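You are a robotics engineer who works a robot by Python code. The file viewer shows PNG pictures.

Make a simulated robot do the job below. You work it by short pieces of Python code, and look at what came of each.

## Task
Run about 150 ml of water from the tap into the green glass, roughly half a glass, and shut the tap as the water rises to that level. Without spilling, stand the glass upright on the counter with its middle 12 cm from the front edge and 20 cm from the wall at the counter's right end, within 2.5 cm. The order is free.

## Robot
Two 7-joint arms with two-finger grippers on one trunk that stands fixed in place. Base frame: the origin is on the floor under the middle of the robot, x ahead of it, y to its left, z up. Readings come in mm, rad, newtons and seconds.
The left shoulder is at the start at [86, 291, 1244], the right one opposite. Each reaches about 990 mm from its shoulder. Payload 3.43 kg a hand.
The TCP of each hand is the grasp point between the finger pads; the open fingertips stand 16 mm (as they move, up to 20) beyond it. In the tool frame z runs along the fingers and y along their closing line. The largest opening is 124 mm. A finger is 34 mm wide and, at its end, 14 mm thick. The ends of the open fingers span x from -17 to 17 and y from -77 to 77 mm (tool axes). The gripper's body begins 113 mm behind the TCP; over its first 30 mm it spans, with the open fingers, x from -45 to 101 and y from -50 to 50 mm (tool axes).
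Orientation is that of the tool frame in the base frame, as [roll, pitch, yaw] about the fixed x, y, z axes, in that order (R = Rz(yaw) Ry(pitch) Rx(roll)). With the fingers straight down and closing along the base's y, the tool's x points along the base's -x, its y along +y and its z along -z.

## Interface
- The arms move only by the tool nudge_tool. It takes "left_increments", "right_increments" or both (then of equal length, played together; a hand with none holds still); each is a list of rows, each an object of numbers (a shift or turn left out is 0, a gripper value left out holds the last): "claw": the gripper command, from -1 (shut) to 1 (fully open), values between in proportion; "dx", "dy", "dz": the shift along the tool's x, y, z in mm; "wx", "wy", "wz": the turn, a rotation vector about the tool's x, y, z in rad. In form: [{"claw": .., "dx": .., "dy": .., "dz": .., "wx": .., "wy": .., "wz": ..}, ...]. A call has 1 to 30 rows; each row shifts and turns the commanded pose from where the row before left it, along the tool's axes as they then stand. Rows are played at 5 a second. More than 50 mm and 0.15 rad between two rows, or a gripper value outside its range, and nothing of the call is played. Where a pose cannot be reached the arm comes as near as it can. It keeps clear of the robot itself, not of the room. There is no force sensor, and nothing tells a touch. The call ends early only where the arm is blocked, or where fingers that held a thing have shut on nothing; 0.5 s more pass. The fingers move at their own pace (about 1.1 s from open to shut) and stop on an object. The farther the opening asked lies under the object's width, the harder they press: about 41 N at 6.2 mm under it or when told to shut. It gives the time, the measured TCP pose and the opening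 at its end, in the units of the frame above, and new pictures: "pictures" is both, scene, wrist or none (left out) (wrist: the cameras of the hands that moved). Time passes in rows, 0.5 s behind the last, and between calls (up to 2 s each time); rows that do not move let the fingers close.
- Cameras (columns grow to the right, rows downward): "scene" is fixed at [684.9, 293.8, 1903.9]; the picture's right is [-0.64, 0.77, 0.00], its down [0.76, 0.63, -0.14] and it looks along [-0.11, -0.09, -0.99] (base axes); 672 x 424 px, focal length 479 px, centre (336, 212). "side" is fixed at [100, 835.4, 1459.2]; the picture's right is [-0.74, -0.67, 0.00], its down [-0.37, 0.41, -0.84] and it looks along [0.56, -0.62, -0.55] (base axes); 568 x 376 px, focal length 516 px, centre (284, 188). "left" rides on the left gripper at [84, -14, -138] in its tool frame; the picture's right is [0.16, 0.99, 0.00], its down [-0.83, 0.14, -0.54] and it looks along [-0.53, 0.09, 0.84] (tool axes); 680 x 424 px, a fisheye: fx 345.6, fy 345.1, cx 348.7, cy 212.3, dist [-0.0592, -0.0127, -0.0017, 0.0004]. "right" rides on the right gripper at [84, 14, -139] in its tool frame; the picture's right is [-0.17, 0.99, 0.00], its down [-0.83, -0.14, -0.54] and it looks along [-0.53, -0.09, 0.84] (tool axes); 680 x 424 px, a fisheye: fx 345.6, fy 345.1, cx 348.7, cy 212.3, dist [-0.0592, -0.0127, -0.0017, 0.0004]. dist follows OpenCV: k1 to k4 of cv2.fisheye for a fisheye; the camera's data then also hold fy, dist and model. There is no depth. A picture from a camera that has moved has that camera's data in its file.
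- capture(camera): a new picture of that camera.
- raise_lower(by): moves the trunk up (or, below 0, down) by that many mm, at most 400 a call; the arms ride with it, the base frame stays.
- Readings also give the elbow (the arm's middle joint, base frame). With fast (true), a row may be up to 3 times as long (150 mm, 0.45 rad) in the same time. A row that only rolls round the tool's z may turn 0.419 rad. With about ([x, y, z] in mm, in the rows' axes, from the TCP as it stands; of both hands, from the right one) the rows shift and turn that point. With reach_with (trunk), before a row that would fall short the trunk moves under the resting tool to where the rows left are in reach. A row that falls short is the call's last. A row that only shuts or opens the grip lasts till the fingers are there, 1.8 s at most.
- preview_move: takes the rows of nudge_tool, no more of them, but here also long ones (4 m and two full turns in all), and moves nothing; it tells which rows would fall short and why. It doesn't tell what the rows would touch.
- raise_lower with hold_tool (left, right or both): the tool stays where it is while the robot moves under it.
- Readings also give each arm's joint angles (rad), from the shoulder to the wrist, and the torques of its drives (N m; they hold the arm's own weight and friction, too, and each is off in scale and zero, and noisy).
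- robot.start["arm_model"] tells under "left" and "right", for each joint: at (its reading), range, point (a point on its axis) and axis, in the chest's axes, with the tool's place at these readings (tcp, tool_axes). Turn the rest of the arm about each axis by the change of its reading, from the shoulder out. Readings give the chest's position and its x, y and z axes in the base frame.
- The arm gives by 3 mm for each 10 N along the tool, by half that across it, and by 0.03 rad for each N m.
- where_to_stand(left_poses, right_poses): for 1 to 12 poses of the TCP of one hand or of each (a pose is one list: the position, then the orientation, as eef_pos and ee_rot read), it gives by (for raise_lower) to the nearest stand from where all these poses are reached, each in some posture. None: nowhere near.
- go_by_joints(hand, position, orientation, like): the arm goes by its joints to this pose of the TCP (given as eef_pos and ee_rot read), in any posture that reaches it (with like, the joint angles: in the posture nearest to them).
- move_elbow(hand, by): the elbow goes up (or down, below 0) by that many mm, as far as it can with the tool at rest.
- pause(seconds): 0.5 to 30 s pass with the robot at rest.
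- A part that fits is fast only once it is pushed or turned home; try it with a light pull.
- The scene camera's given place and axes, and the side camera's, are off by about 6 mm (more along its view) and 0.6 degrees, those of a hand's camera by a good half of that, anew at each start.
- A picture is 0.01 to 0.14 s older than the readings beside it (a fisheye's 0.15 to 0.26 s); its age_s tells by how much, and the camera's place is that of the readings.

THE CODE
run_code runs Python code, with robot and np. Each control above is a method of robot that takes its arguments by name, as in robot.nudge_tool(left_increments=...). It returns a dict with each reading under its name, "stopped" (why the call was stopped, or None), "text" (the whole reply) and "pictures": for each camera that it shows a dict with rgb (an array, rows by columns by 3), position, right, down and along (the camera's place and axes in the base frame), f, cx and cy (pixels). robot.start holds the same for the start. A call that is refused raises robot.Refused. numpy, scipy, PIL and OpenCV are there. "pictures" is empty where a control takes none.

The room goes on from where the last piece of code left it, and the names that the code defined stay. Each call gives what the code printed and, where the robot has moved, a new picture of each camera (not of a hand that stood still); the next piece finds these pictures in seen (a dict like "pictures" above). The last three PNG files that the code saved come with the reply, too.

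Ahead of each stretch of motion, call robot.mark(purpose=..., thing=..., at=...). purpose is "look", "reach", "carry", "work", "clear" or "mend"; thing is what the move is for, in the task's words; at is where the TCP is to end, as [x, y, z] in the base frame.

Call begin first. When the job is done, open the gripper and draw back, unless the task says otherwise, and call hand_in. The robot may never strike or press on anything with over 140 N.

Request:
begin()

```text
The code runs in /workdir/runs/start0.
clock: 0.0
left_eef_pos: [522.5, 424.6, 1188.4]
left_ee_rot: [-3.141, 0.0, -3.14]
left_finger_gap: 124.1
left_joint angles: [0.12, 2.496, 0.539, 1.763, -1.281, 0.782, 2.335]
left_joint torques: [20.8, 9.49, 5.58, -8.86, -0.17, -0.26, -0.07]
left_elbow: [240.4, 509.1, 1523.1]
right_eef_pos: [434.2, 6.1, 1187.8]
right_ee_rot: [-3.14, 0.001, 3.141]
right_finger_gap: 124.0
right_joint angles: [2.822, 0.051, -1.588, 1.731, -1.459, 0.707, -2.997]
right_joint torques: [20.8, 6.7, 7.25, -4.61, 0.11, -0.11, 0.1]
right_elbow: [378.6, -278.8, 1497.1]
trunk travel left (down, up): [-400.0, 190.0]
chest position: [68.3, 0.4, 1255.7]
chest axes: [[0.8587, 0.0003, -0.5124], [-0.0004, 1.0, 0.0], [0.5124, 0.0002, 0.8587]]
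at 0 s; pictures: scene, right, left, side
```

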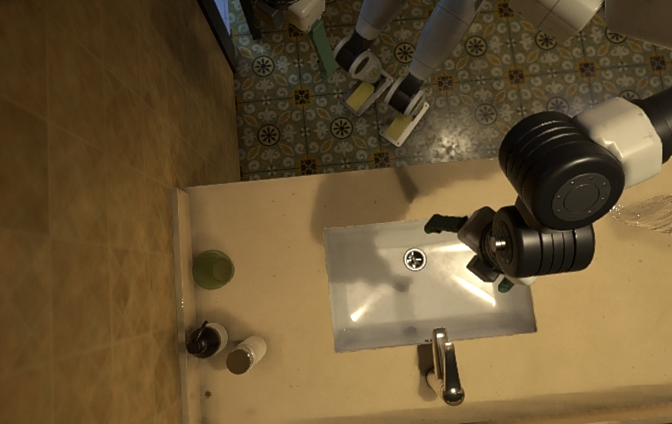

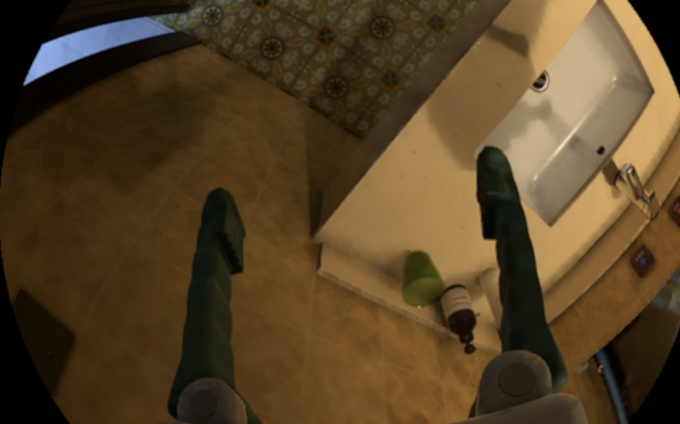

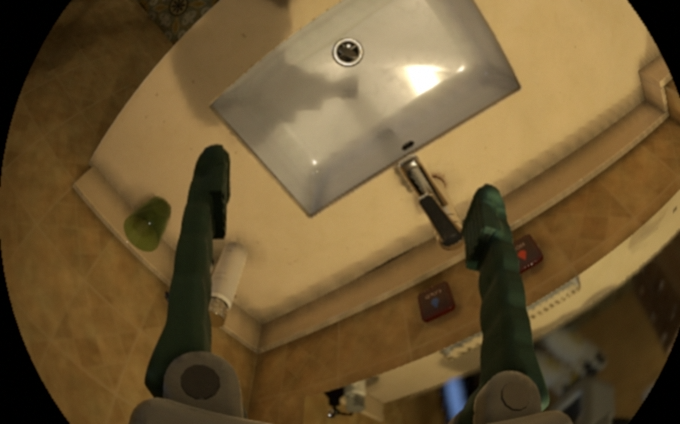

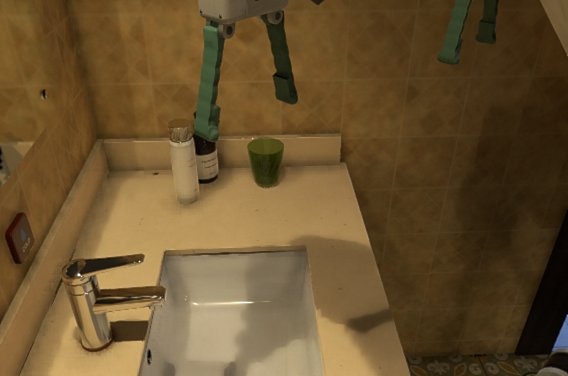

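```python
import cv2, pprint
from PIL import Image
S=robot.start
print(S.keys())
for k,v in S['pictures'].items():
    print(k,{a:(b if a!='rgb' else b.shape) for a,b in v.items()})
pprint.pprint(S['arm_model'])
def save(p,name,box=None,s=3,gamma=0.7):
    im=p['rgb'] if isinstance(p,dict) else p
    im=np.asarray(im)
    if box: im=im[box[1]:box[3],box[0]:box[2]]
    im=(255*(im/255.)**gamma).astype(np.uint8)
    im=cv2.resize(im,None,fx=s,fy=s,interpolation=cv2.INTER_CUBIC)
    Image.fromarray(im).save(name)
P0=S['pictures']
save(P0['scene'],'a.png',s=2);save(P0['side'],'b.png',s=2.5);save(P0['left'],'c.png',s=2)
```

```text
dict_keys(['stopped', 'text', 'clock', 'left_eef_pos', 'left_ee_rot', 'left_finger_gap', 'left_joint angles', 'left_joint torques', 'left_elbow', 'right_eef_pos', 'right_ee_rot', 'right_finger_gap', 'right_joint angles', 'right_joint torques', 'right_elbow', 'trunk travel left (down, up)', 'chest position', 'chest axes', 'pictures', 'arm_model'])
scene {'position': array([ 684.9,  293.8, 1903.9]), 'right': array([-0.6363,  0.7715,  0.    ]), 'down': array([ 0.7636,  0.6298, -0.1419]), 'along': array([-0.1095, -0.0903, -0.9899]), 'f': 479.2, 'cx': 336.0, 'cy': 212.0, 'age_s': 0.099, 'rgb': (424, 672, 3)}
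right {'position': array([ 348.6,   20.4, 1326.6]), 'right': array([ 0.1652,  0.9863, -0.0016]), 'down': array([ 0.831 , -0.1383,  0.5389]), 'along': array([ 0.5313, -0.0903, -0.8424]), 'f': 345.6, 'cx': 348.7, 'cy': 212.3, 'fy': 345.1, 'dist': array([-0.0592, -0.0127, -0.0017,  0.0004]), 'model': 'fisheye', 'age_s': 0.261, 'rgb': (424, 680, 3)}
left {'position': array([ 440.8,  409.3, 1326.5]), 'right': array([-1.660e-01,  9.861e-01, -3.000e-04]), 'down': array([0.8296, 0.1399, 0.5407]), 'along': array([ 0.5332,  0.0895, -0.8412]), 'f': 345.6, 'cx': 348.7, 'cy': 212.3, 'fy': 345.1, 'dist': array([-0.0592, -0.0127, -0.0017,  0.0004]), 'model': 'fisheye', 'age_s': 0.174, 'rgb': (424, 680, 3)}
side {'position': array([ 100. ,  835.4, 1459.2]), 'right': array([-0.7434, -0.6688,  0.    ]), 'down': array([-0.367,  0.408, -0.836]), 'along': array([ 0.5591, -0.6215, -0.5488]), 'f': 516.5, 'cx': 284.0, 'cy': 188.0, 'age_s': 0.114, 'rgb': (376, 568, 3)}
{'left': {'at': [0.12043,
                 2.49617,
                 0.53931,
                 1.76208,
                 -1.28055,
                 0.78156,
                 2.33508],
          'axis': [[0.0, -1.0, 0.0],
                   [0.9928, 0.0, 0.1202],
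                   [0.096, -0.6016, -0.793],
                   [0.5719, 0.6854, -0.4507],
                   [-0.0606, -0.5126, -0.8565],
                   [-0.6203, 0.6916, -0.3701],
                   [-0.5124, -0.0001, 0.8587]],
          'point': [[20.0, 216.0, 0.0],
                    [20.0, 291.0, 0.0],
                    [8.9, 360.4, 91.5],
                    [9.2, 509.3, 318.3],
                    [236.1, 383.6, 415.0],
                    [298.9, 424.4, 386.1],
                    [327.1, 424.4, 338.9]],
          'range': [[-1.15192, 2.96706],
                    [-0.40143, 2.56563],
                    [-2.56563, 2.56563],
                    [0.03491, 2.51327],
                    [-1.46608, 1.46608],
                    [-2.00713, 2.00713],
                    [-3.00197, 3.00197]],
          'slides': [False, False, False, False, False, False, False],
          'tcp': [424.4, 424.4, 175.7],
          'tool_axes': [[-0.8587, -0.0005, -0.5124],
                        [-0.0005, 1.0, -0.0002],
                        [0.5124, 0.0001, -0.8587]]},
 'right': {'at': [2.82237,
                  0.05009,
                  -1.58755,
                  1.73137,
                  -1.45997,
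                  0.70616,
                  -2.9969],
           'axis': [[0.0, -1.0, 0.0],
                    [0.9495, 0.0, -0.3139],
                    [0.3135, -0.0502, 0.9483],
                    [-0.9491, 0.0168, 0.3146],
                    [0.3145, 0.1102, 0.9428],
                    [-0.1237, 0.9895, -0.0744],
                    [0.512, -0.0006, -0.859]],
           'point': [[20.0, -216.1, 0.0],
                     [20.0, -291.0, 0.0],
                     [56.2, -296.8, 109.5],
                     [141.7, -278.2, 366.3],
                     [146.6, -1.4, 366.3],
                     [222.1, 6.0, 340.2],
                     [250.3, 6.0, 293.0]],
           'range': [[-1.15192, 2.96706],
                     [-0.40143, 2.56563],
                     [-2.56563, 2.56563],
                     [0.03491, 2.51327],
                     [-1.46608, 1.46608],
                     [-2.00713, 2.00713],
                     [-3.00197, 3.00197]],
           'slides': [False, False, False, False, False, False, False],
           'tcp': [347.6, 5.9, 129.8],
           'tool_axes': [[-0.859, -0.0001, -0.512],
                         [0.0002, 1.0, -0.0006],
                         [0.512, -0.0006, -0.859]]}}
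at 0 s; pictures: a.png, b.png, c.png
```

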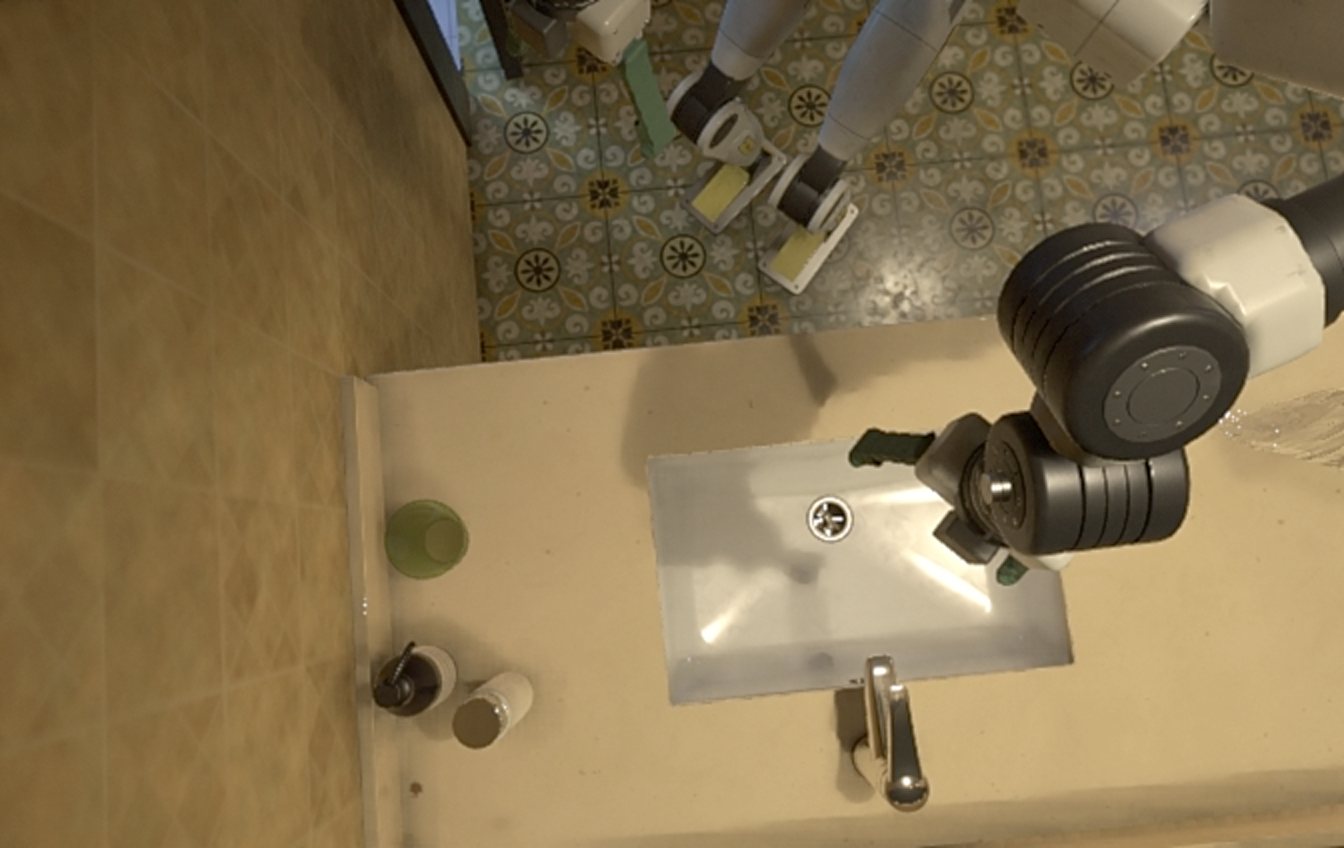

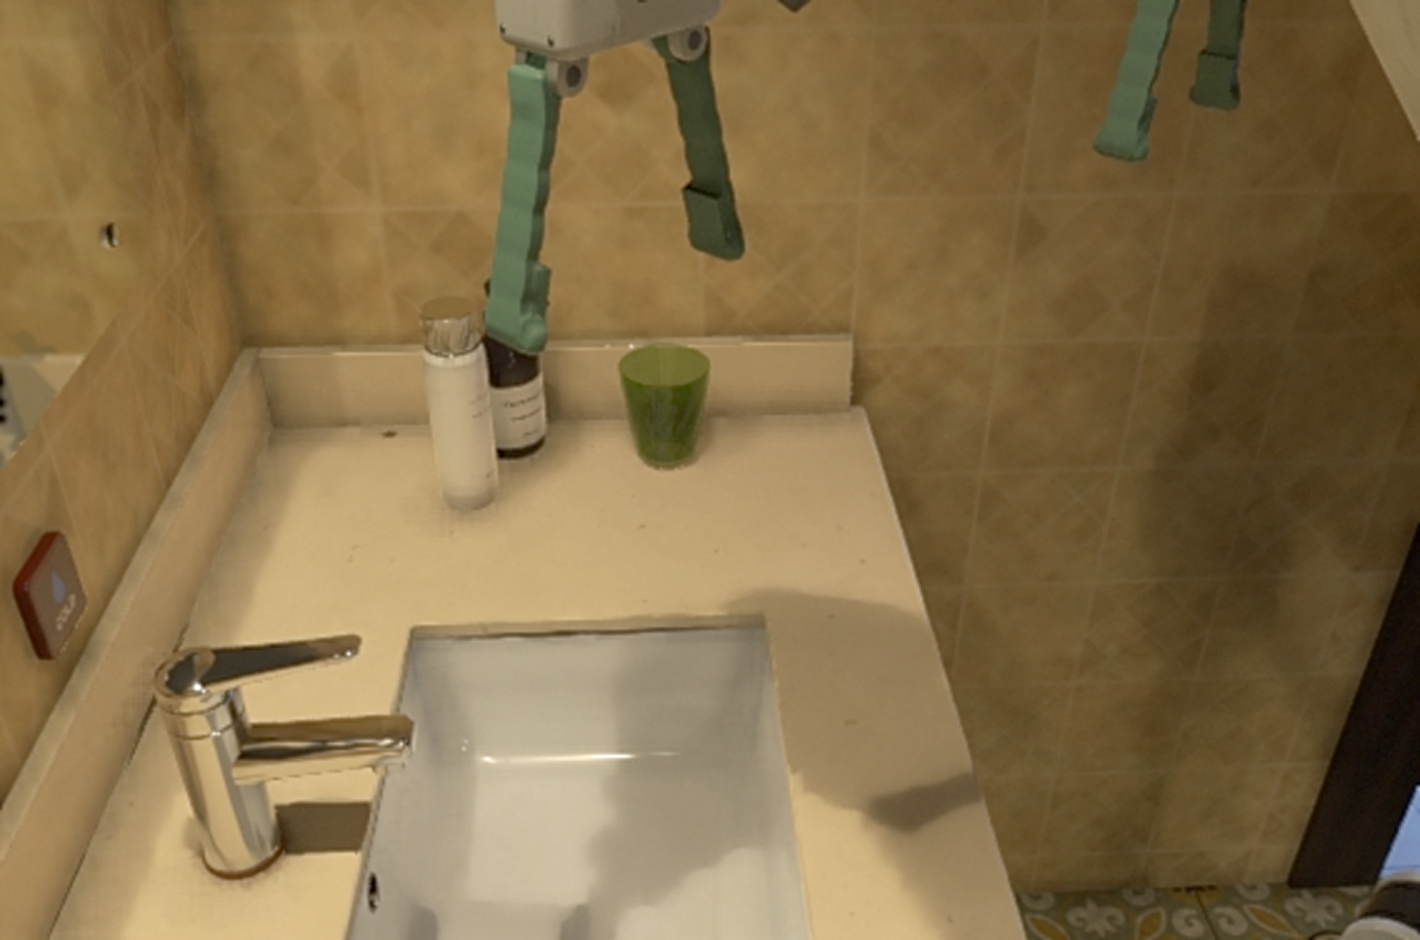

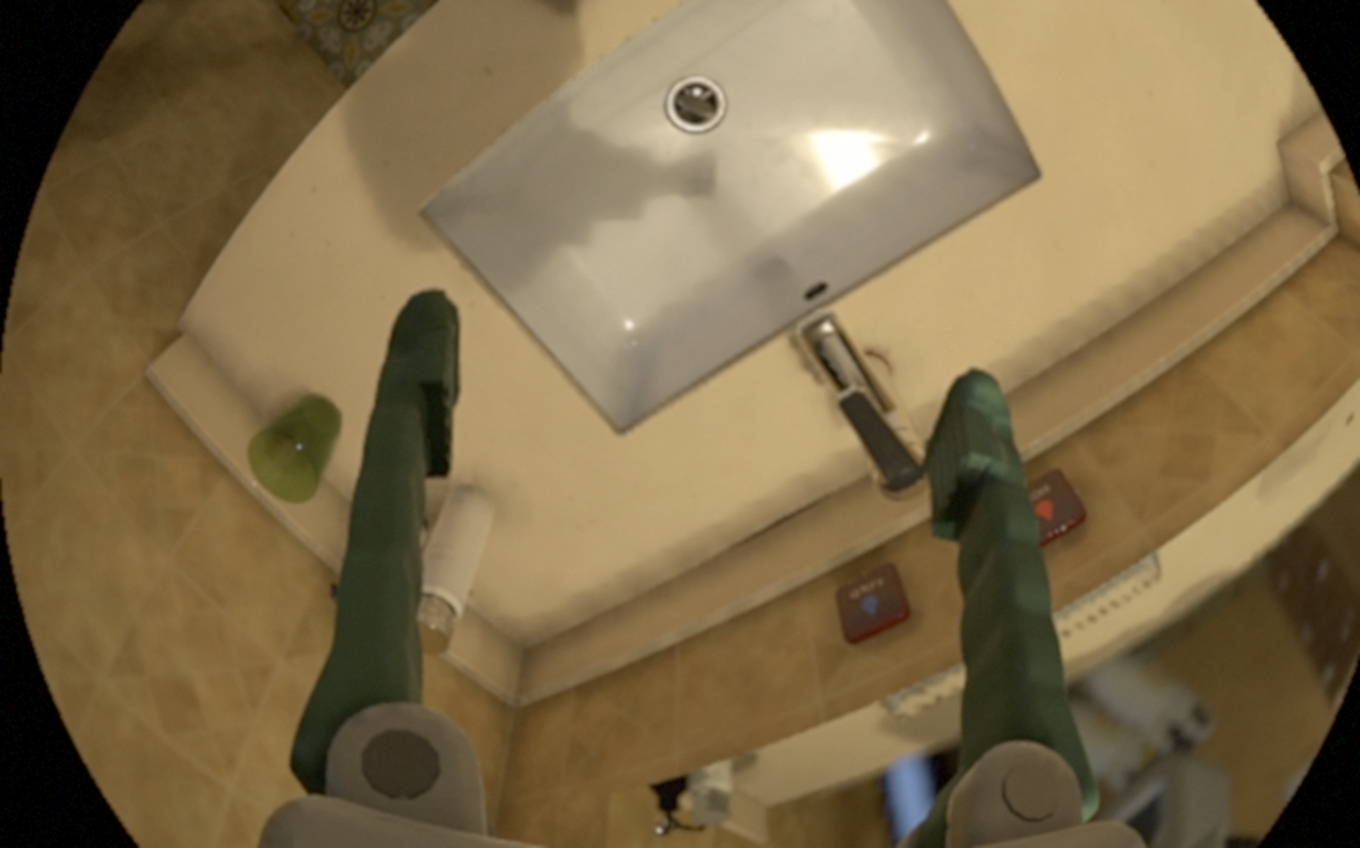

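```python
from scipy.spatial.transform import Rotation as Rot
from scipy.optimize import least_squares
np.set_printoptions(precision=3,suppress=True,linewidth=150)
def ray(p,u,v):
    if p.get('model')=='fisheye':
        K=np.array([[p['f'],0,p['cx']],[0,p['fy'],p['cy']],[0,0,1.]])
        xd=(u-p['cx'])/p['f'];yd=(v-p['cy'])/p['fy'];td=np.hypot(xd,yd);k=p['dist'];t=td
        for i in range(30):
            f=t*(1+k[0]*t**2+k[1]*t**4+k[2]*t**6+k[3]*t**8)-td
            t-=f/(1+3*k[0]*t**2+5*k[1]*t**4+7*k[2]*t**6+9*k[3]*t**8)
        s=np.sin(t)/max(td,1e-9)
        d=p['right']*xd*s+p['down']*yd*s+p['along']*np.cos(t)
    else:
        d=p['right']*(u-p['cx'])/p['f']+p['down']*(v-p['cy'])/p['f']+p['along']
    return np.array(p['position'],float),d/np.linalg.norm(d)
def proj(p,X):
    X=np.atleast_2d(np.array(X,float))-p['position']
    x=X@p['right'];y=X@p['down'];z=X@p['along']
    if p.get('model')=='fisheye':
        r=np.hypot(x,y);t=np.arctan2(r,z);k=p['dist']
        td=t*(1+k[0]*t**2+k[1]*t**4+k[2]*t**6+k[3]*t**8)
        o=np.c_[p['cx']+p['f']*td*x/np.maximum(r,1e-9),p['cy']+p['fy']*td*y/np.maximum(r,1e-9)]
    else: o=np.c_[p['cx']+p['f']*x/z,p['cy']+p['f']*y/z]
    return o.squeeze()
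def onz(p,u,v,z):
    o,d=ray(p,u,v);return o+d*(z-o[2])/d[2]
def tri(*obs):
    A=np.zeros((3,3));b=np.zeros(3);R=[ray(*o) for o in obs]
    for o,d in R:
        M=np.eye(3)-np.outer(d,d);A+=M;b+=M@o
    X=np.linalg.solve(A,b)
    return X,[round(float(np.linalg.norm(np.cross(X-o,d))),1) for o,d in R]
def zoom(p,name,box,s=8,gamma=0.7,step=10,pts=None):
    im=np.asarray(p['rgb'])[box[1]:box[3],box[0]:box[2]]
    im=(255*(im/255.)**gamma).astype(np.uint8)
    im=cv2.resize(im,None,fx=s,fy=s,interpolation=cv2.INTER_CUBIC)
    if step:
      for u in range((box[0]//step+1)*step,box[2],step):
        x=int((u-box[0]+.5)*s);cv2.line(im,(x,0),(x,8),(255,255,255),1);cv2.putText(im,str(u),(x-12,20),0,0.4,(0,255,255),1)
      for v in range((box[1]//step+1)*step,box[3],step):
        y=int((v-box[1]+.5)*s);cv2.line(im,(0,y),(8,y),(255,255,255),1);cv2.putText(im,str(v),(10,y+4),0,0.4,(0,255,255),1)
    if pts is not None:
        for u,v in np.atleast_2d(proj(p,pts)):
            cv2.circle(im,(int((u-box[0]+.5)*s),int((v-box[1]+.5)*s)),1,(255,0,0),-1)
    if name: Image.fromarray(im).save(name)
    return im
sc,sd,L,Rr=P0['scene'],P0['side'],P0['left'],P0['right']
print('sink FR',tri((sc,323.5,228),(sd,305.5,245.5),(L,210,106)))
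print('sink BR',tri((sc,335.5,352),(sd,164.5,250.5),(L,310.5,217),(Rr,551,226)))
print('sink BL',tri((sc,537,331.5),(L,521,87),(Rr,655,92)))
print('corner',tri((sc,187,187),(sd,345,163),(L,90,164),(Rr,314,240)))
print('drain',tri((sc,414.5,259),(L,347.5,51.5),(Rr,540,81)))
zoom(sd,'a.png',(40,230,200,370),s=7);zoom(sc,'b.png',(400,310,490,420),s=8);zoom(L,'c.png',(380,135,490,260),s=7);
```

```text
sink FR (array([611.533, 196.037, 782.207]), [4.0, 3.4, 0.8])
sink BR (array([807.295, 399.818, 784.294]), [5.4, 5.4, 2.3, 6.8])
sink BL (array([478.911, 718.57 , 789.47 ]), [3.8, 2.2, 4.7])
corner (array([ 743.413, -115.278,  790.515]), [4.2, 2.2, 6.0, 3.5])
drain (array([507.693, 418.286, 650.374]), [4.4, 0.6, 4.2])
at 0 s; pictures: a.png, b.png, c.png
```

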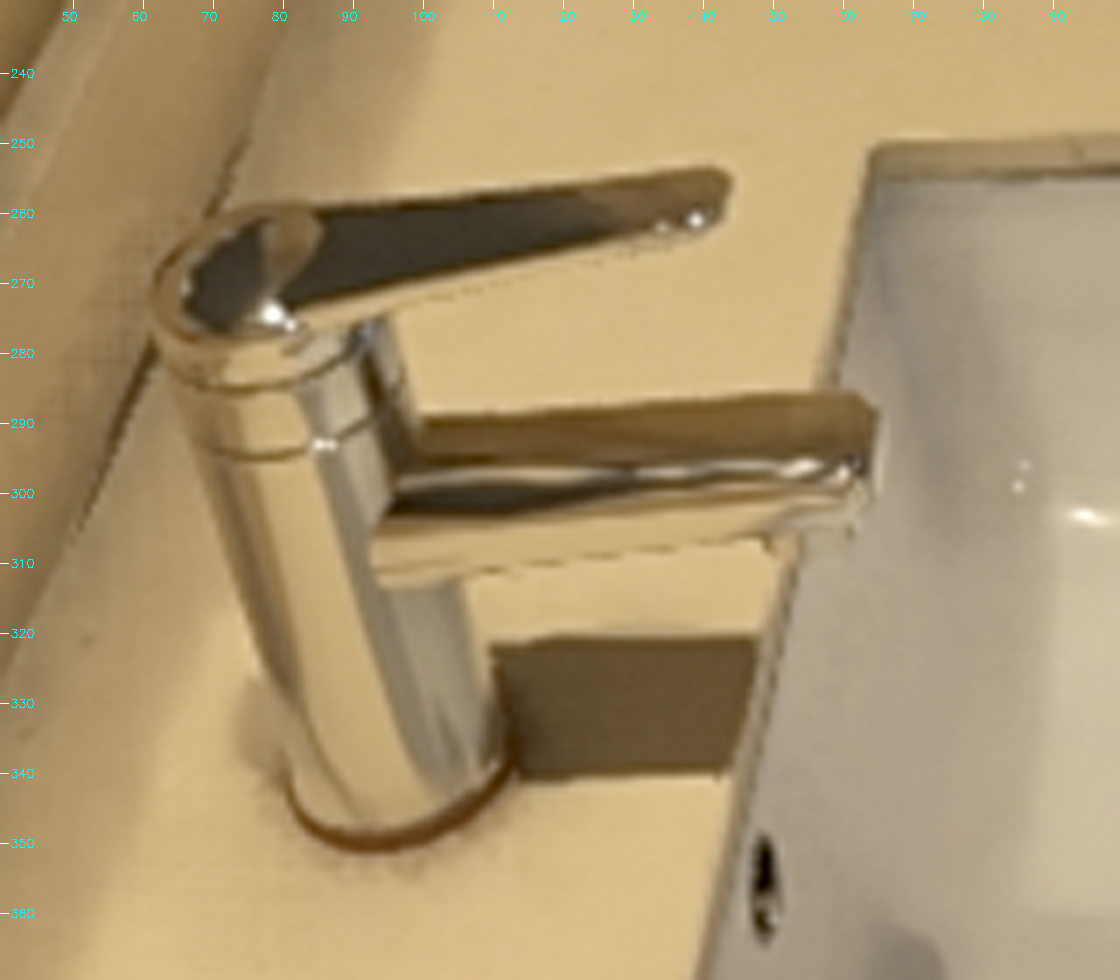

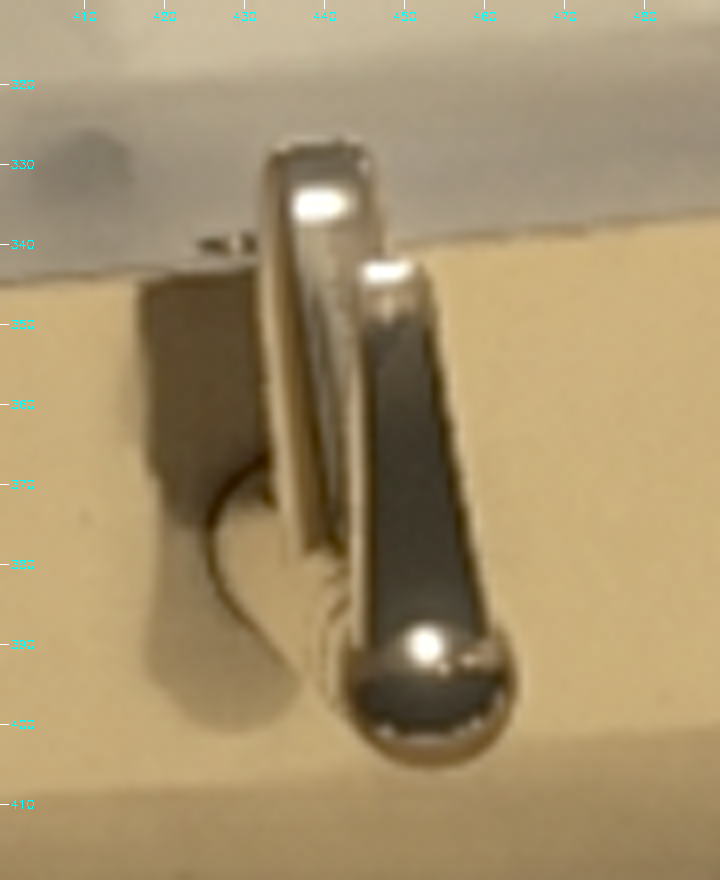

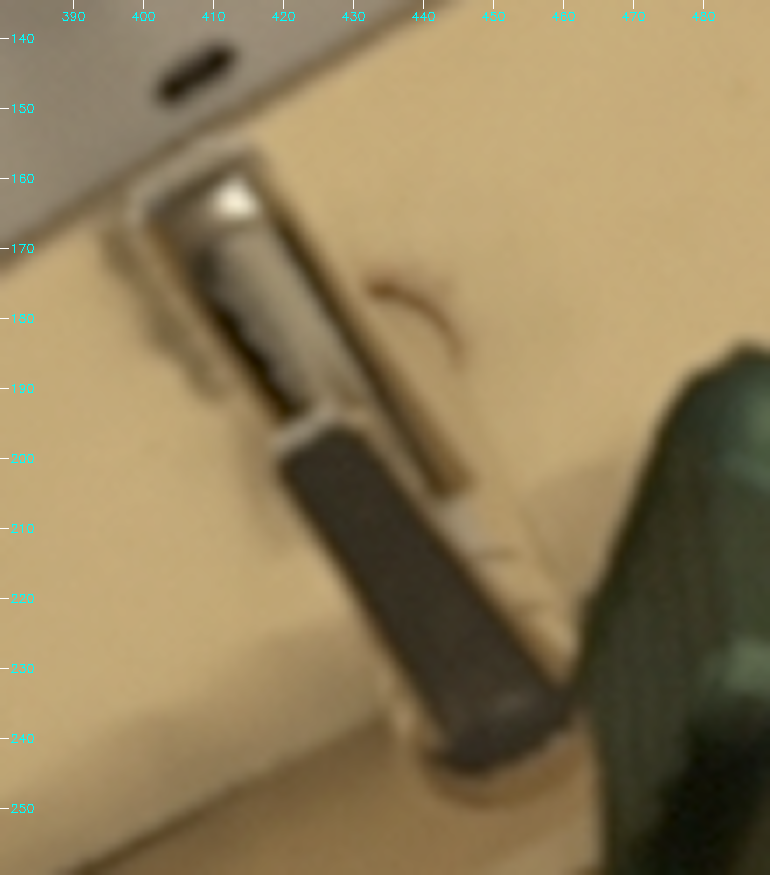

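```python
def tiles(lst,name,h=14,s=10,cols=5):
    T=[]
    for p,u,v in lst:
        u=int(round(u));v=int(round(v))
        im=np.pad(np.asarray(p['rgb']),((40,40),(40,40),(0,0)))[v-h+40:v+h+41,u-h+40:u+h+41]
        im=im.astype(float);lo,hi=np.percentile(im,0.5),np.percentile(im,99.5);im=np.clip((im-lo)/(hi-lo),0,1)**.8*255
        im=cv2.resize(im.astype(np.uint8),None,fx=s,fy=s,interpolation=cv2.INTER_CUBIC)
        for a in range(-10,11,5):
            for b in range(-10,11,5):
                cv2.circle(im,(int((h+a+.5)*s),int((h+b+.5)*s)),2 if a==b==0 else 1,(255,0,0) if a==b==0 else (0,255,255),-1)
        cv2.putText(im,f'{u},{v}',(3,15),0,0.5,(0,255,0),1)
        T.append(im)
    while len(T)%cols:T.append(T[0]*0)
    Image.fromarray(np.vstack([np.hstack(T[i:i+cols]) for i in range(0,len(T),cols)])).save(name)
tiles([(sc,323.5,228),(sd,305.5,245.5),(L,210,106),(Rr,476,152),
(sc,335.5,352),(sd,164.5,250.5),(L,310.5,217),(Rr,551,226),
(sc,537,331.5),(L,521,87),(Rr,655,92),(Rr,600,150),
(sc,187,187),(sd,345,163),(L,90,164),(Rr,314,240)],'a.png',cols=4)
tiles([(sc,177,187),(sd,341,134),(L,73,187),(Rr,317,272),
(sc,414.5,259),(L,347.5,51.5),(Rr,540,81),(sd,149,356),
(sc,428,340),(L,408,145),(sc,208,394),(sd,155,174),(sd,99,139),(L,259,352),(sd,109,171),(L,262,323)],'b.png',cols=4)
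a=zoom(sc,None,(170,225,280,385),s=6);b=zoom(sd,None,(160,100,300,220),s=8);
Image.fromarray(np.hstack([a,b])).save('c.png')
```

```text
at 0 s; pictures: a.png, b.png, c.png
```

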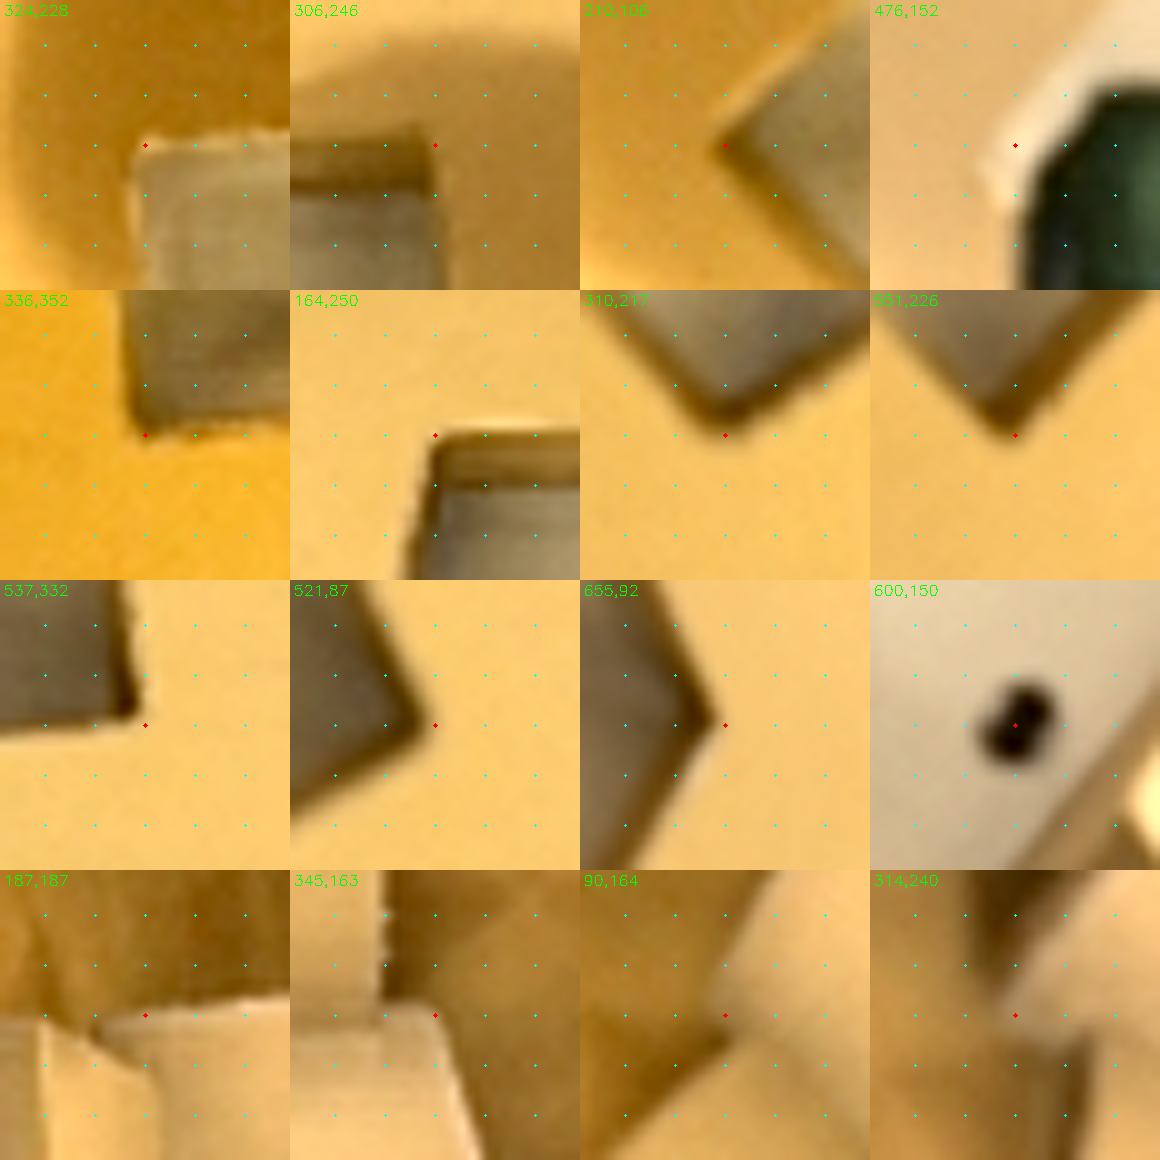

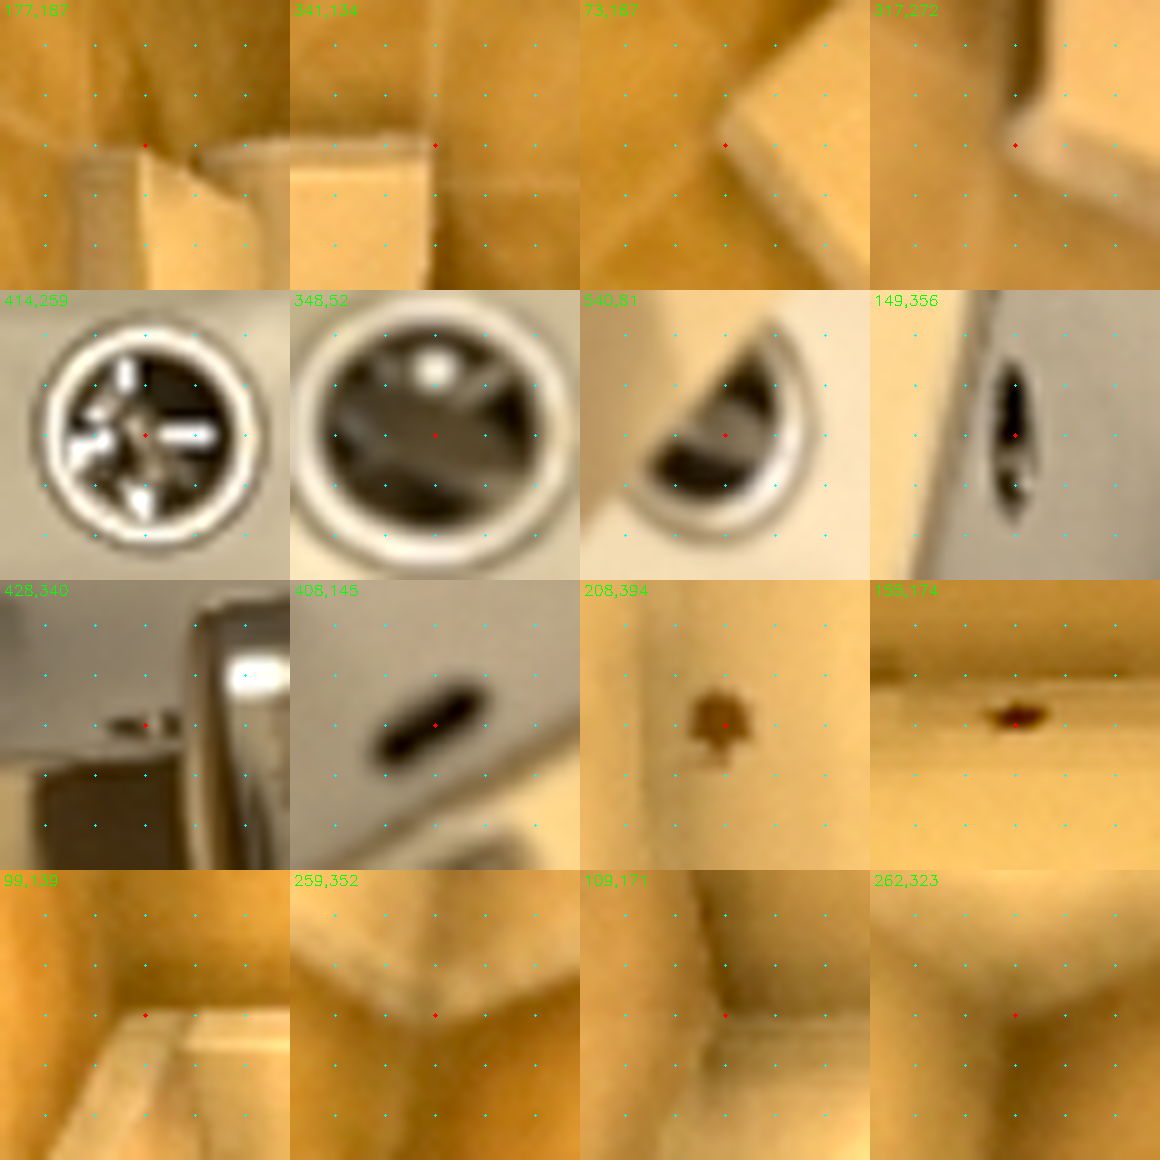

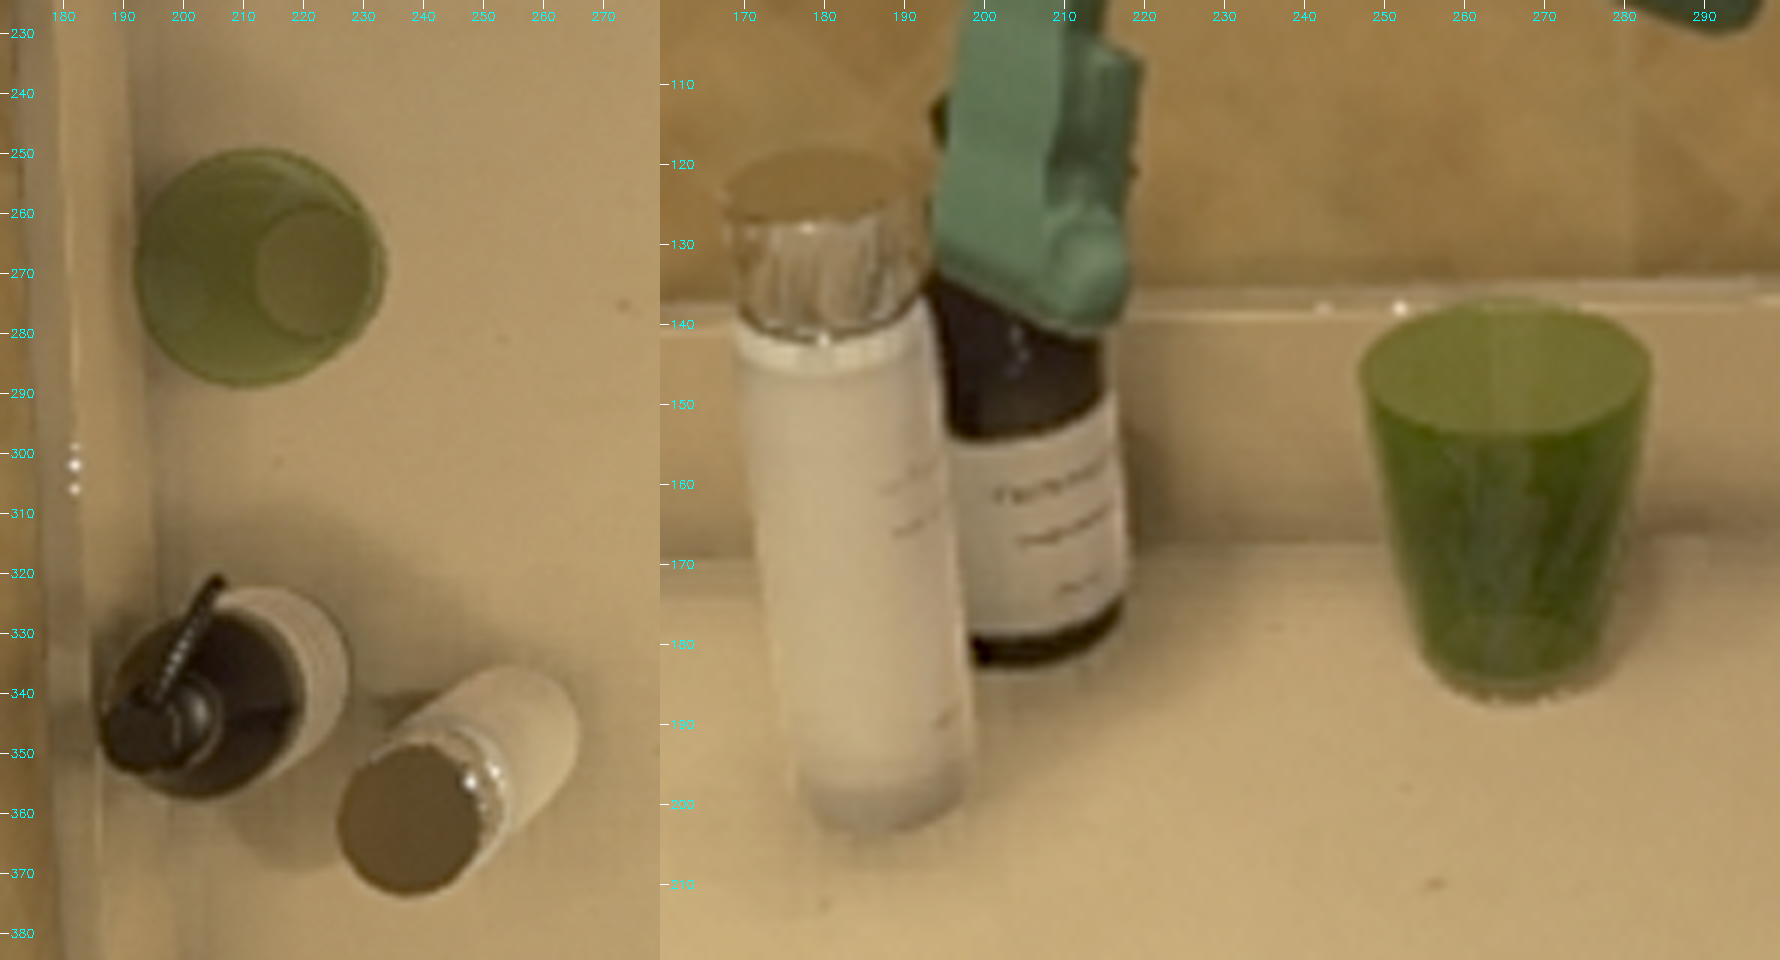

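```python
OBS={
'A':[('scene',sc,322.5,227.3),('side',sd,305,244.3),('left',L,208,106),('right',Rr,472.5,154.5)],
'B':[('scene',sc,335,352.7),('side',sd,163.8,249.8),('left',L,310,217.3),('right',Rr,550.3,226.8)],
'C':[('scene',sc,536.6,331.4),('left',L,520.7,87.5),('right',Rr,654.3,91.5)],
'D':[('scene',sc,182,187.2),('side',sd,345,162),('left',L,87.5,163.5),('right',Rr,312,240)],
'E':[('scene',sc,176.5,187.5),('side',sd,340.7,136),('left',L,74,183.5),('right',Rr,320,269)],
'F':[('scene',sc,170,187.5),('side',sd,340.5,132.5),('left',L,71.7,186),('right',Rr,315.5,272)],
'G':[('scene',sc,414.5,259),('left',L,347.7,51.5),('right',Rr,538.5,80.5)],
'H':[('scene',sc,429.5,340),('left',L,407.5,145),('right',Rr,600.2,150),('side',sd,148.8,356.5)],
'I':[('scene',sc,207.6,393.4),('side',sd,155.2,173.1)],
'J':[('side',sd,96.5,138.7),('left',L,258,353.3)],
'K':[('side',sd,108.5,171),('left',L,260.5,322.5)],
'M':[('scene',sc,273.5,275.3),('side',sd,256.4,210)],
'cap':[('scene',sc,238,361),('side',sd,179.7,122.8)],
'rim':[('scene',sc,211.8,269.2),('side',sd,265.3,145.2)],
}
CN=['scene','side','left','right']
def corr(p,c):
    M=np.c_[p['right'],p['down'],p['along']]
    q=dict(p);q['position']=np.array(p['position'])+M@c[:3]
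    M2=M@Rot.from_rotvec(c[3:]).as_matrix()
    q['right'],q['down'],q['along']=M2.T
    return q
def BA(extra=None):
    names=list(OBS)
    X0=np.array([tri(*[o[1:] for o in OBS[n]])[0] for n in names])
    def f(x):
        C={n:x[6*i:6*i+6] for i,n in enumerate(CN)}
        X=dict(zip(names,x[24:].reshape(-1,3)));r=[]
        for n in CN:
            k=1 if n in('scene','side') else .55
            r+=list(C[n][:3]/(np.array([4,4,6])*k))+list(C[n][3:]/(0.007*k))
        for n in names:
            for cn,p,u,v in OBS[n]: r+=list((proj(corr(p,C[cn]),X[n])-[u,v])/0.6)
        zs=np.array([X[n][2] for n in 'ABCDIKM']);r+=list((zs-zs.mean())/.5)
        r+=[(X['E'][2]-X['F'][2]),(X['J'][2]-X['F'][2])]
        if extra: r+=list(extra(C,X))
        return np.array(r)
    s=least_squares(f,np.r_[np.zeros(24),X0.ravel()],x_scale=np.r_[np.tile([1,1,1,.001,.001,.001],4),np.ones(X0.size)],loss='soft_l1',f_scale=2)
    x=s.x
    print('cost',s.cost,len(s.fun))
    return {n:x[6*i:6*i+6] for i,n in enumerate(CN)},dict(zip(names,x[24:].reshape(-1,3)))
CC,XX=BA()
pprint.pprint(CC);pprint.pprint(XX)
for a,b in['AB','BC','FJ']:
    d=XX[b]-XX[a];print(a,b,np.linalg.norm(d),np.degrees(np.arctan2(d[1],d[0])))
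```

```text
cost 13.959038417545017 117
{'left': array([ 0.919, -0.755, -0.607, -0.002,  0.006,  0.005]),
 'right': array([-0.724,  1.653, -0.096, -0.003, -0.001,  0.001]),
 'scene': array([ 1.503, -0.604, -0.75 , -0.003,  0.003, -0.002]),
 'side': array([-0.251,  1.998,  4.814, -0.001,  0.003, -0.004])}
{'A': array([609.754, 198.522, 783.923]),
 'B': array([808.421, 401.194, 783.743]),
 'C': array([479.761, 725.644, 783.822]),
 'D': array([ 747.795, -122.95 ,  783.885]),
 'E': array([ 751.682, -101.062,  867.261]),
 'F': array([ 759.609, -111.719,  867.25 ]),
 'G': array([508.503, 424.013, 637.657]),
 'H': array([649.413, 559.09 , 739.638]),
 'I': array([1059.868,  237.233,  783.868]),
 'J': array([1175.767,  310.562,  867.179]),
 'K': array([1154.362,  306.449,  783.734]),
 'M': array([766.701, 180.035, 783.867]),
 'cap': array([915.514, 251.68 , 974.514]),
 'rim': array([832.367,  81.232, 883.431])}
A B 283.80309033419303 45.5717804670332
B C 461.82786700630015 135.36937771154334
F J 592.8813491284621 45.41838840360665
at 0 s; pictures: none, as the robot has not moved
```

```python
th=np.radians(45.42);U=np.array([np.cos(th),np.sin(th),0]);V=np.array([-np.sin(th),np.cos(th),0]);Z=np.array([0,0,1.])
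ZC=783.8
O=np.r_[XX['D'][:2],ZC];MC=np.c_[U,V,Z]
toC=lambda X:(np.array(X,float)-O)@MC
toB=lambda c:np.array(c,float)@MC.T+O
cam=lambda n,p:corr(p,CC[n])
sc,sd,L,Rr=[cam(n,P0[n]) for n in CN]
for n in XX:print(n,toC(XX[n]))
print('front edge')
for p,u,v in[(sc,200,185),(sc,300,175.5),(sc,400,166.5),(sc,490,158.5),(sd,360,212),(sd,409,374)]:print(toC(onz(p,u,v,ZC)))
def T(*o):
    X,e=tri(*o);return toC(X),e
print('lever tip',T((sc,448,341.7),(sd,143.5,257.5),(L,423.5,195.5)))
print('lever hub',T((sc,453.3,394.5),(sd,77.5,268.5),(L,450,236)))
print('spout tip top',T((sc,439.5,327.5),(sd,164,293),(L,406.5,159)))
print('base',toC(onz(sd,96.8,339.5,ZC)),toC(onz(sc,436.5,378,ZC)))
print('glass base',toC(onz(sd,266,181.5,ZC)),toC(onz(sc,223,270,ZC)))
print('rim',[toC(onz(sc,u,v,883.4)) for u,v in[(191.8,269),(231.5,269),(211.8,249),(211.8,289.3)]])
print('rim',[toC(onz(sd,u,v,883.4)) for u,v in[(246.8,146),(283.7,144.5),(265,136.5),(265.5,153.8)]])
print('base',[toC(onz(sd,u,v,ZC)) for u,v in[(254.8,182),(277.3,181),(266,187.3)]],[toC(onz(sc,u,v,ZC)) for u,v in[(212,270),(234,270)]])
print('brown',toC(onz(sc,212.5,337.5,ZC)),toC(onz(sd,203,175.5,ZC)))
zoom(Rr,'a.png',(590,140,675,240),s=9);zoom(Rr,'b.png',(385,235,520,365),s=7);zoom(L,'c.png',(110,180,190,265),s=8);
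```

```text
A [132.084 323.965   0.123]
B [415.886 324.717  -0.057]
C [416.294 786.545   0.022]
D [0.    0.    0.085]
E [18.318 12.594 83.461]
F [16.292 -0.532 83.45 ]
G [ 221.625  554.357 -146.143]
H [416.743 548.802 -44.162]
I [475.593  30.534   0.068]
J [609.173  -0.548  83.379]
K [591.22   11.811  -0.066]
M [229.077 199.2     0.067]
cap [384.561 143.493 190.714]
rim [204.794  83.078  99.631]
front edge
[-1.035 43.264  0.   ]
[ -0.079 281.968   0.   ]
[  2.101 522.214   0.   ]
[  4.32  739.796   0.   ]
[  0.686 218.449   0.   ]
[  3.059 640.116   0.   ]
lever tip (array([394.435, 545.831, 170.736]), [1.4, 0.8, 0.7])
lever hub (array([493.95 , 544.41 , 151.837]), [2.4, 1.0, 2.6])
spout tip top (array([373.571, 546.945,  98.704]), [0.1, 0.8, 0.8])
base [494.826 545.888   0.   ] [494.836 545.658   0.   ]
glass base [204.195  82.498   0.   ] [204.877  83.856   0.   ]
rim [array([200.324,  41.066,  99.6  ]), array([208.819, 124.533,  99.6  ]), array([162.412,  85.877,  99.6  ]), array([246.933,  80.333,  99.6  ])]
rim [array([246.939,  84.731,  99.6  ]), array([161.924,  81.888,  99.6  ]), array([203.834,  40.106,  99.6  ]), array([205.208, 123.146,  99.6  ])]
base [array([231.157,  83.313,   0.   ]), array([176.9  ,  81.692,   0.   ]), array([205.001, 107.966,   0.   ])] [array([202.294,  58.479,   0.   ]), array([207.461, 109.236,   0.   ])]
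brown [354.741  49.61    0.   ] [357.445  47.128   0.   ]
at 0 s; pictures: a.png, b.png, c.png
```

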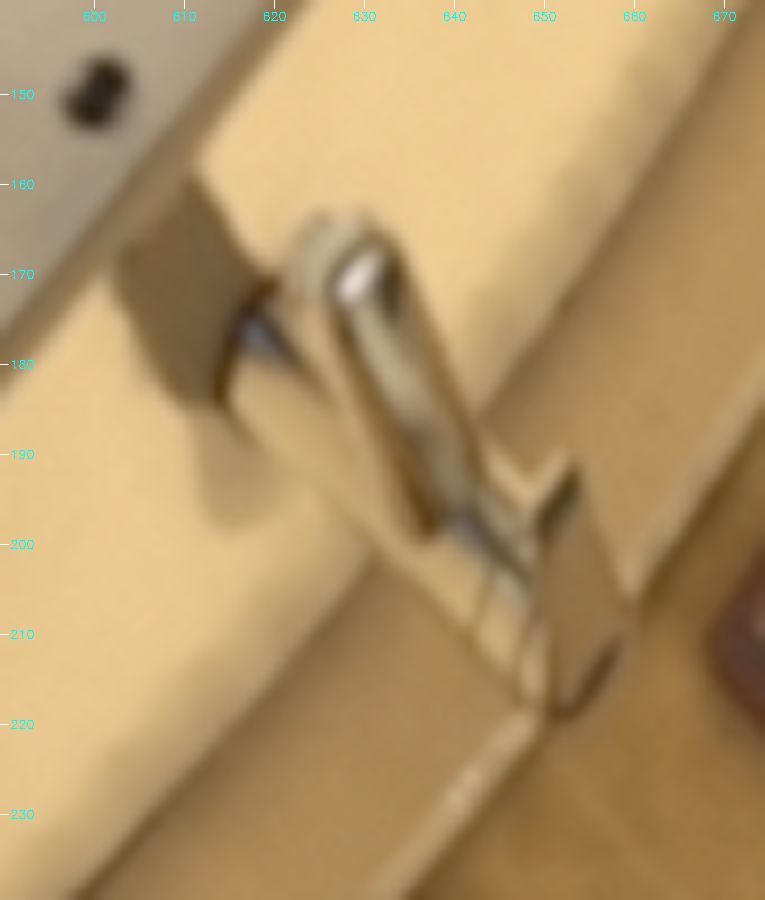

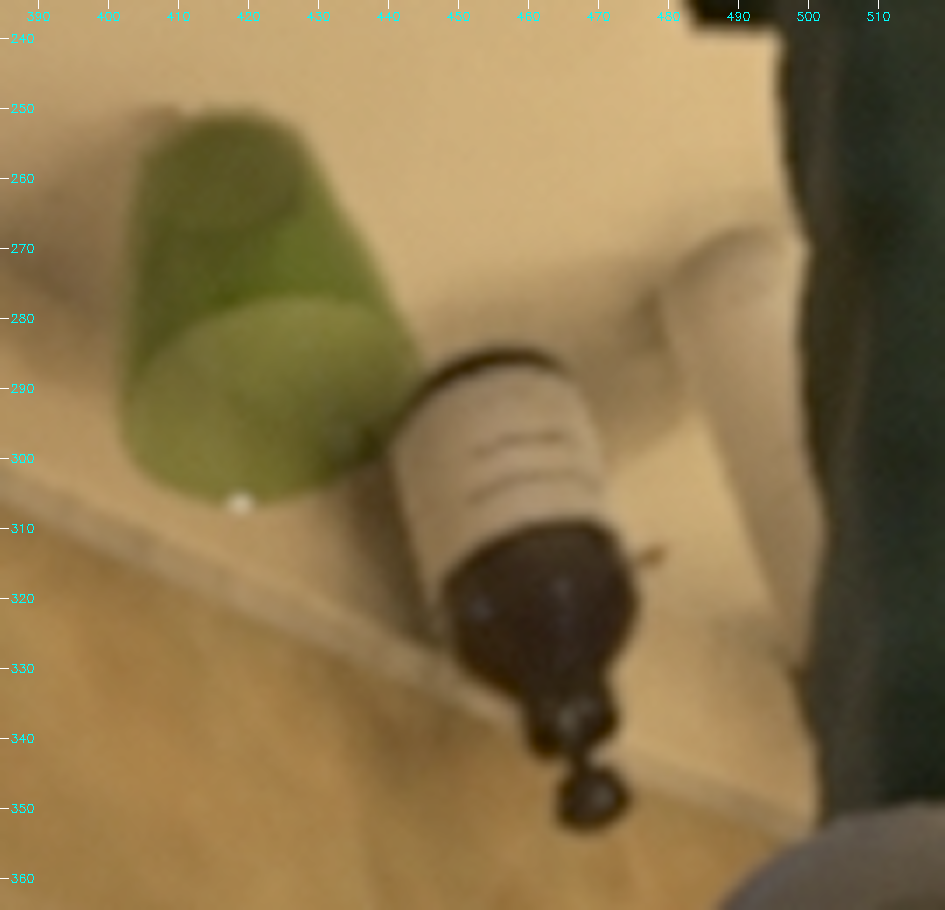

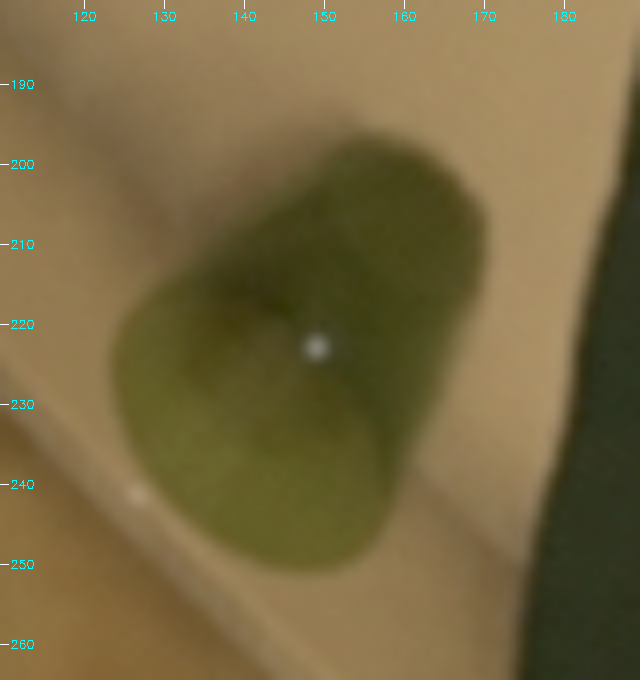

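```python
def Rtool(a,p,roll=0):
    a,p=np.radians([a,p]);h=np.cos(a)*U+np.sin(a)*V
    z=np.cos(p)*h-np.sin(p)*Z;x=np.sin(p)*h+np.cos(p)*Z
    return np.c_[x,np.cross(z,x),z]@Rot.from_euler('z',roll,degrees=True).as_matrix()
eul=lambda R:Rot.from_matrix(R).as_euler('xyz')
def pose(c,R):return [float(x) for x in np.r_[toB(c),eul(R)]]
for a in(-15,0,10,20):
  for p in(15,25,35,45):
    r=robot.where_to_stand(right_poses=[pose([370,546,25],Rtool(a,p))])
    print(a,p,r.get('by'),r['text'][:200].replace('\n',' | '))
for a in(-45,-30,-15):
  for p in(15,25,35,45):
    r=robot.where_to_stand(right_poses=[pose([205,83,68],Rtool(a,p))])
    print(a,p,r.get('by'))
```

```text
-15 15 None by: None
-15 25 None by: None
-15 35 None by: None
-15 45 None by: None
0 15 None by: None
0 25 None by: None
0 35 None by: None
0 45 None by: None
10 15 None by: None
10 25 None by: None
10 35 None by: None
10 45 None by: None
20 15 None by: None
20 25 None by: None
20 35 None by: None
20 45 None by: None
-45 15 -300.0
-45 25 -300.0
-45 35 -300.0
-45 45 -200.0
-30 15 -200.0
-30 25 -200.0
-30 35 -300.0
-30 45 -300.0
-15 15 -200.0
-15 25 -200.0
-15 35 -200.0
-15 45 -300.0
at 0 s; pictures: scene, side
```

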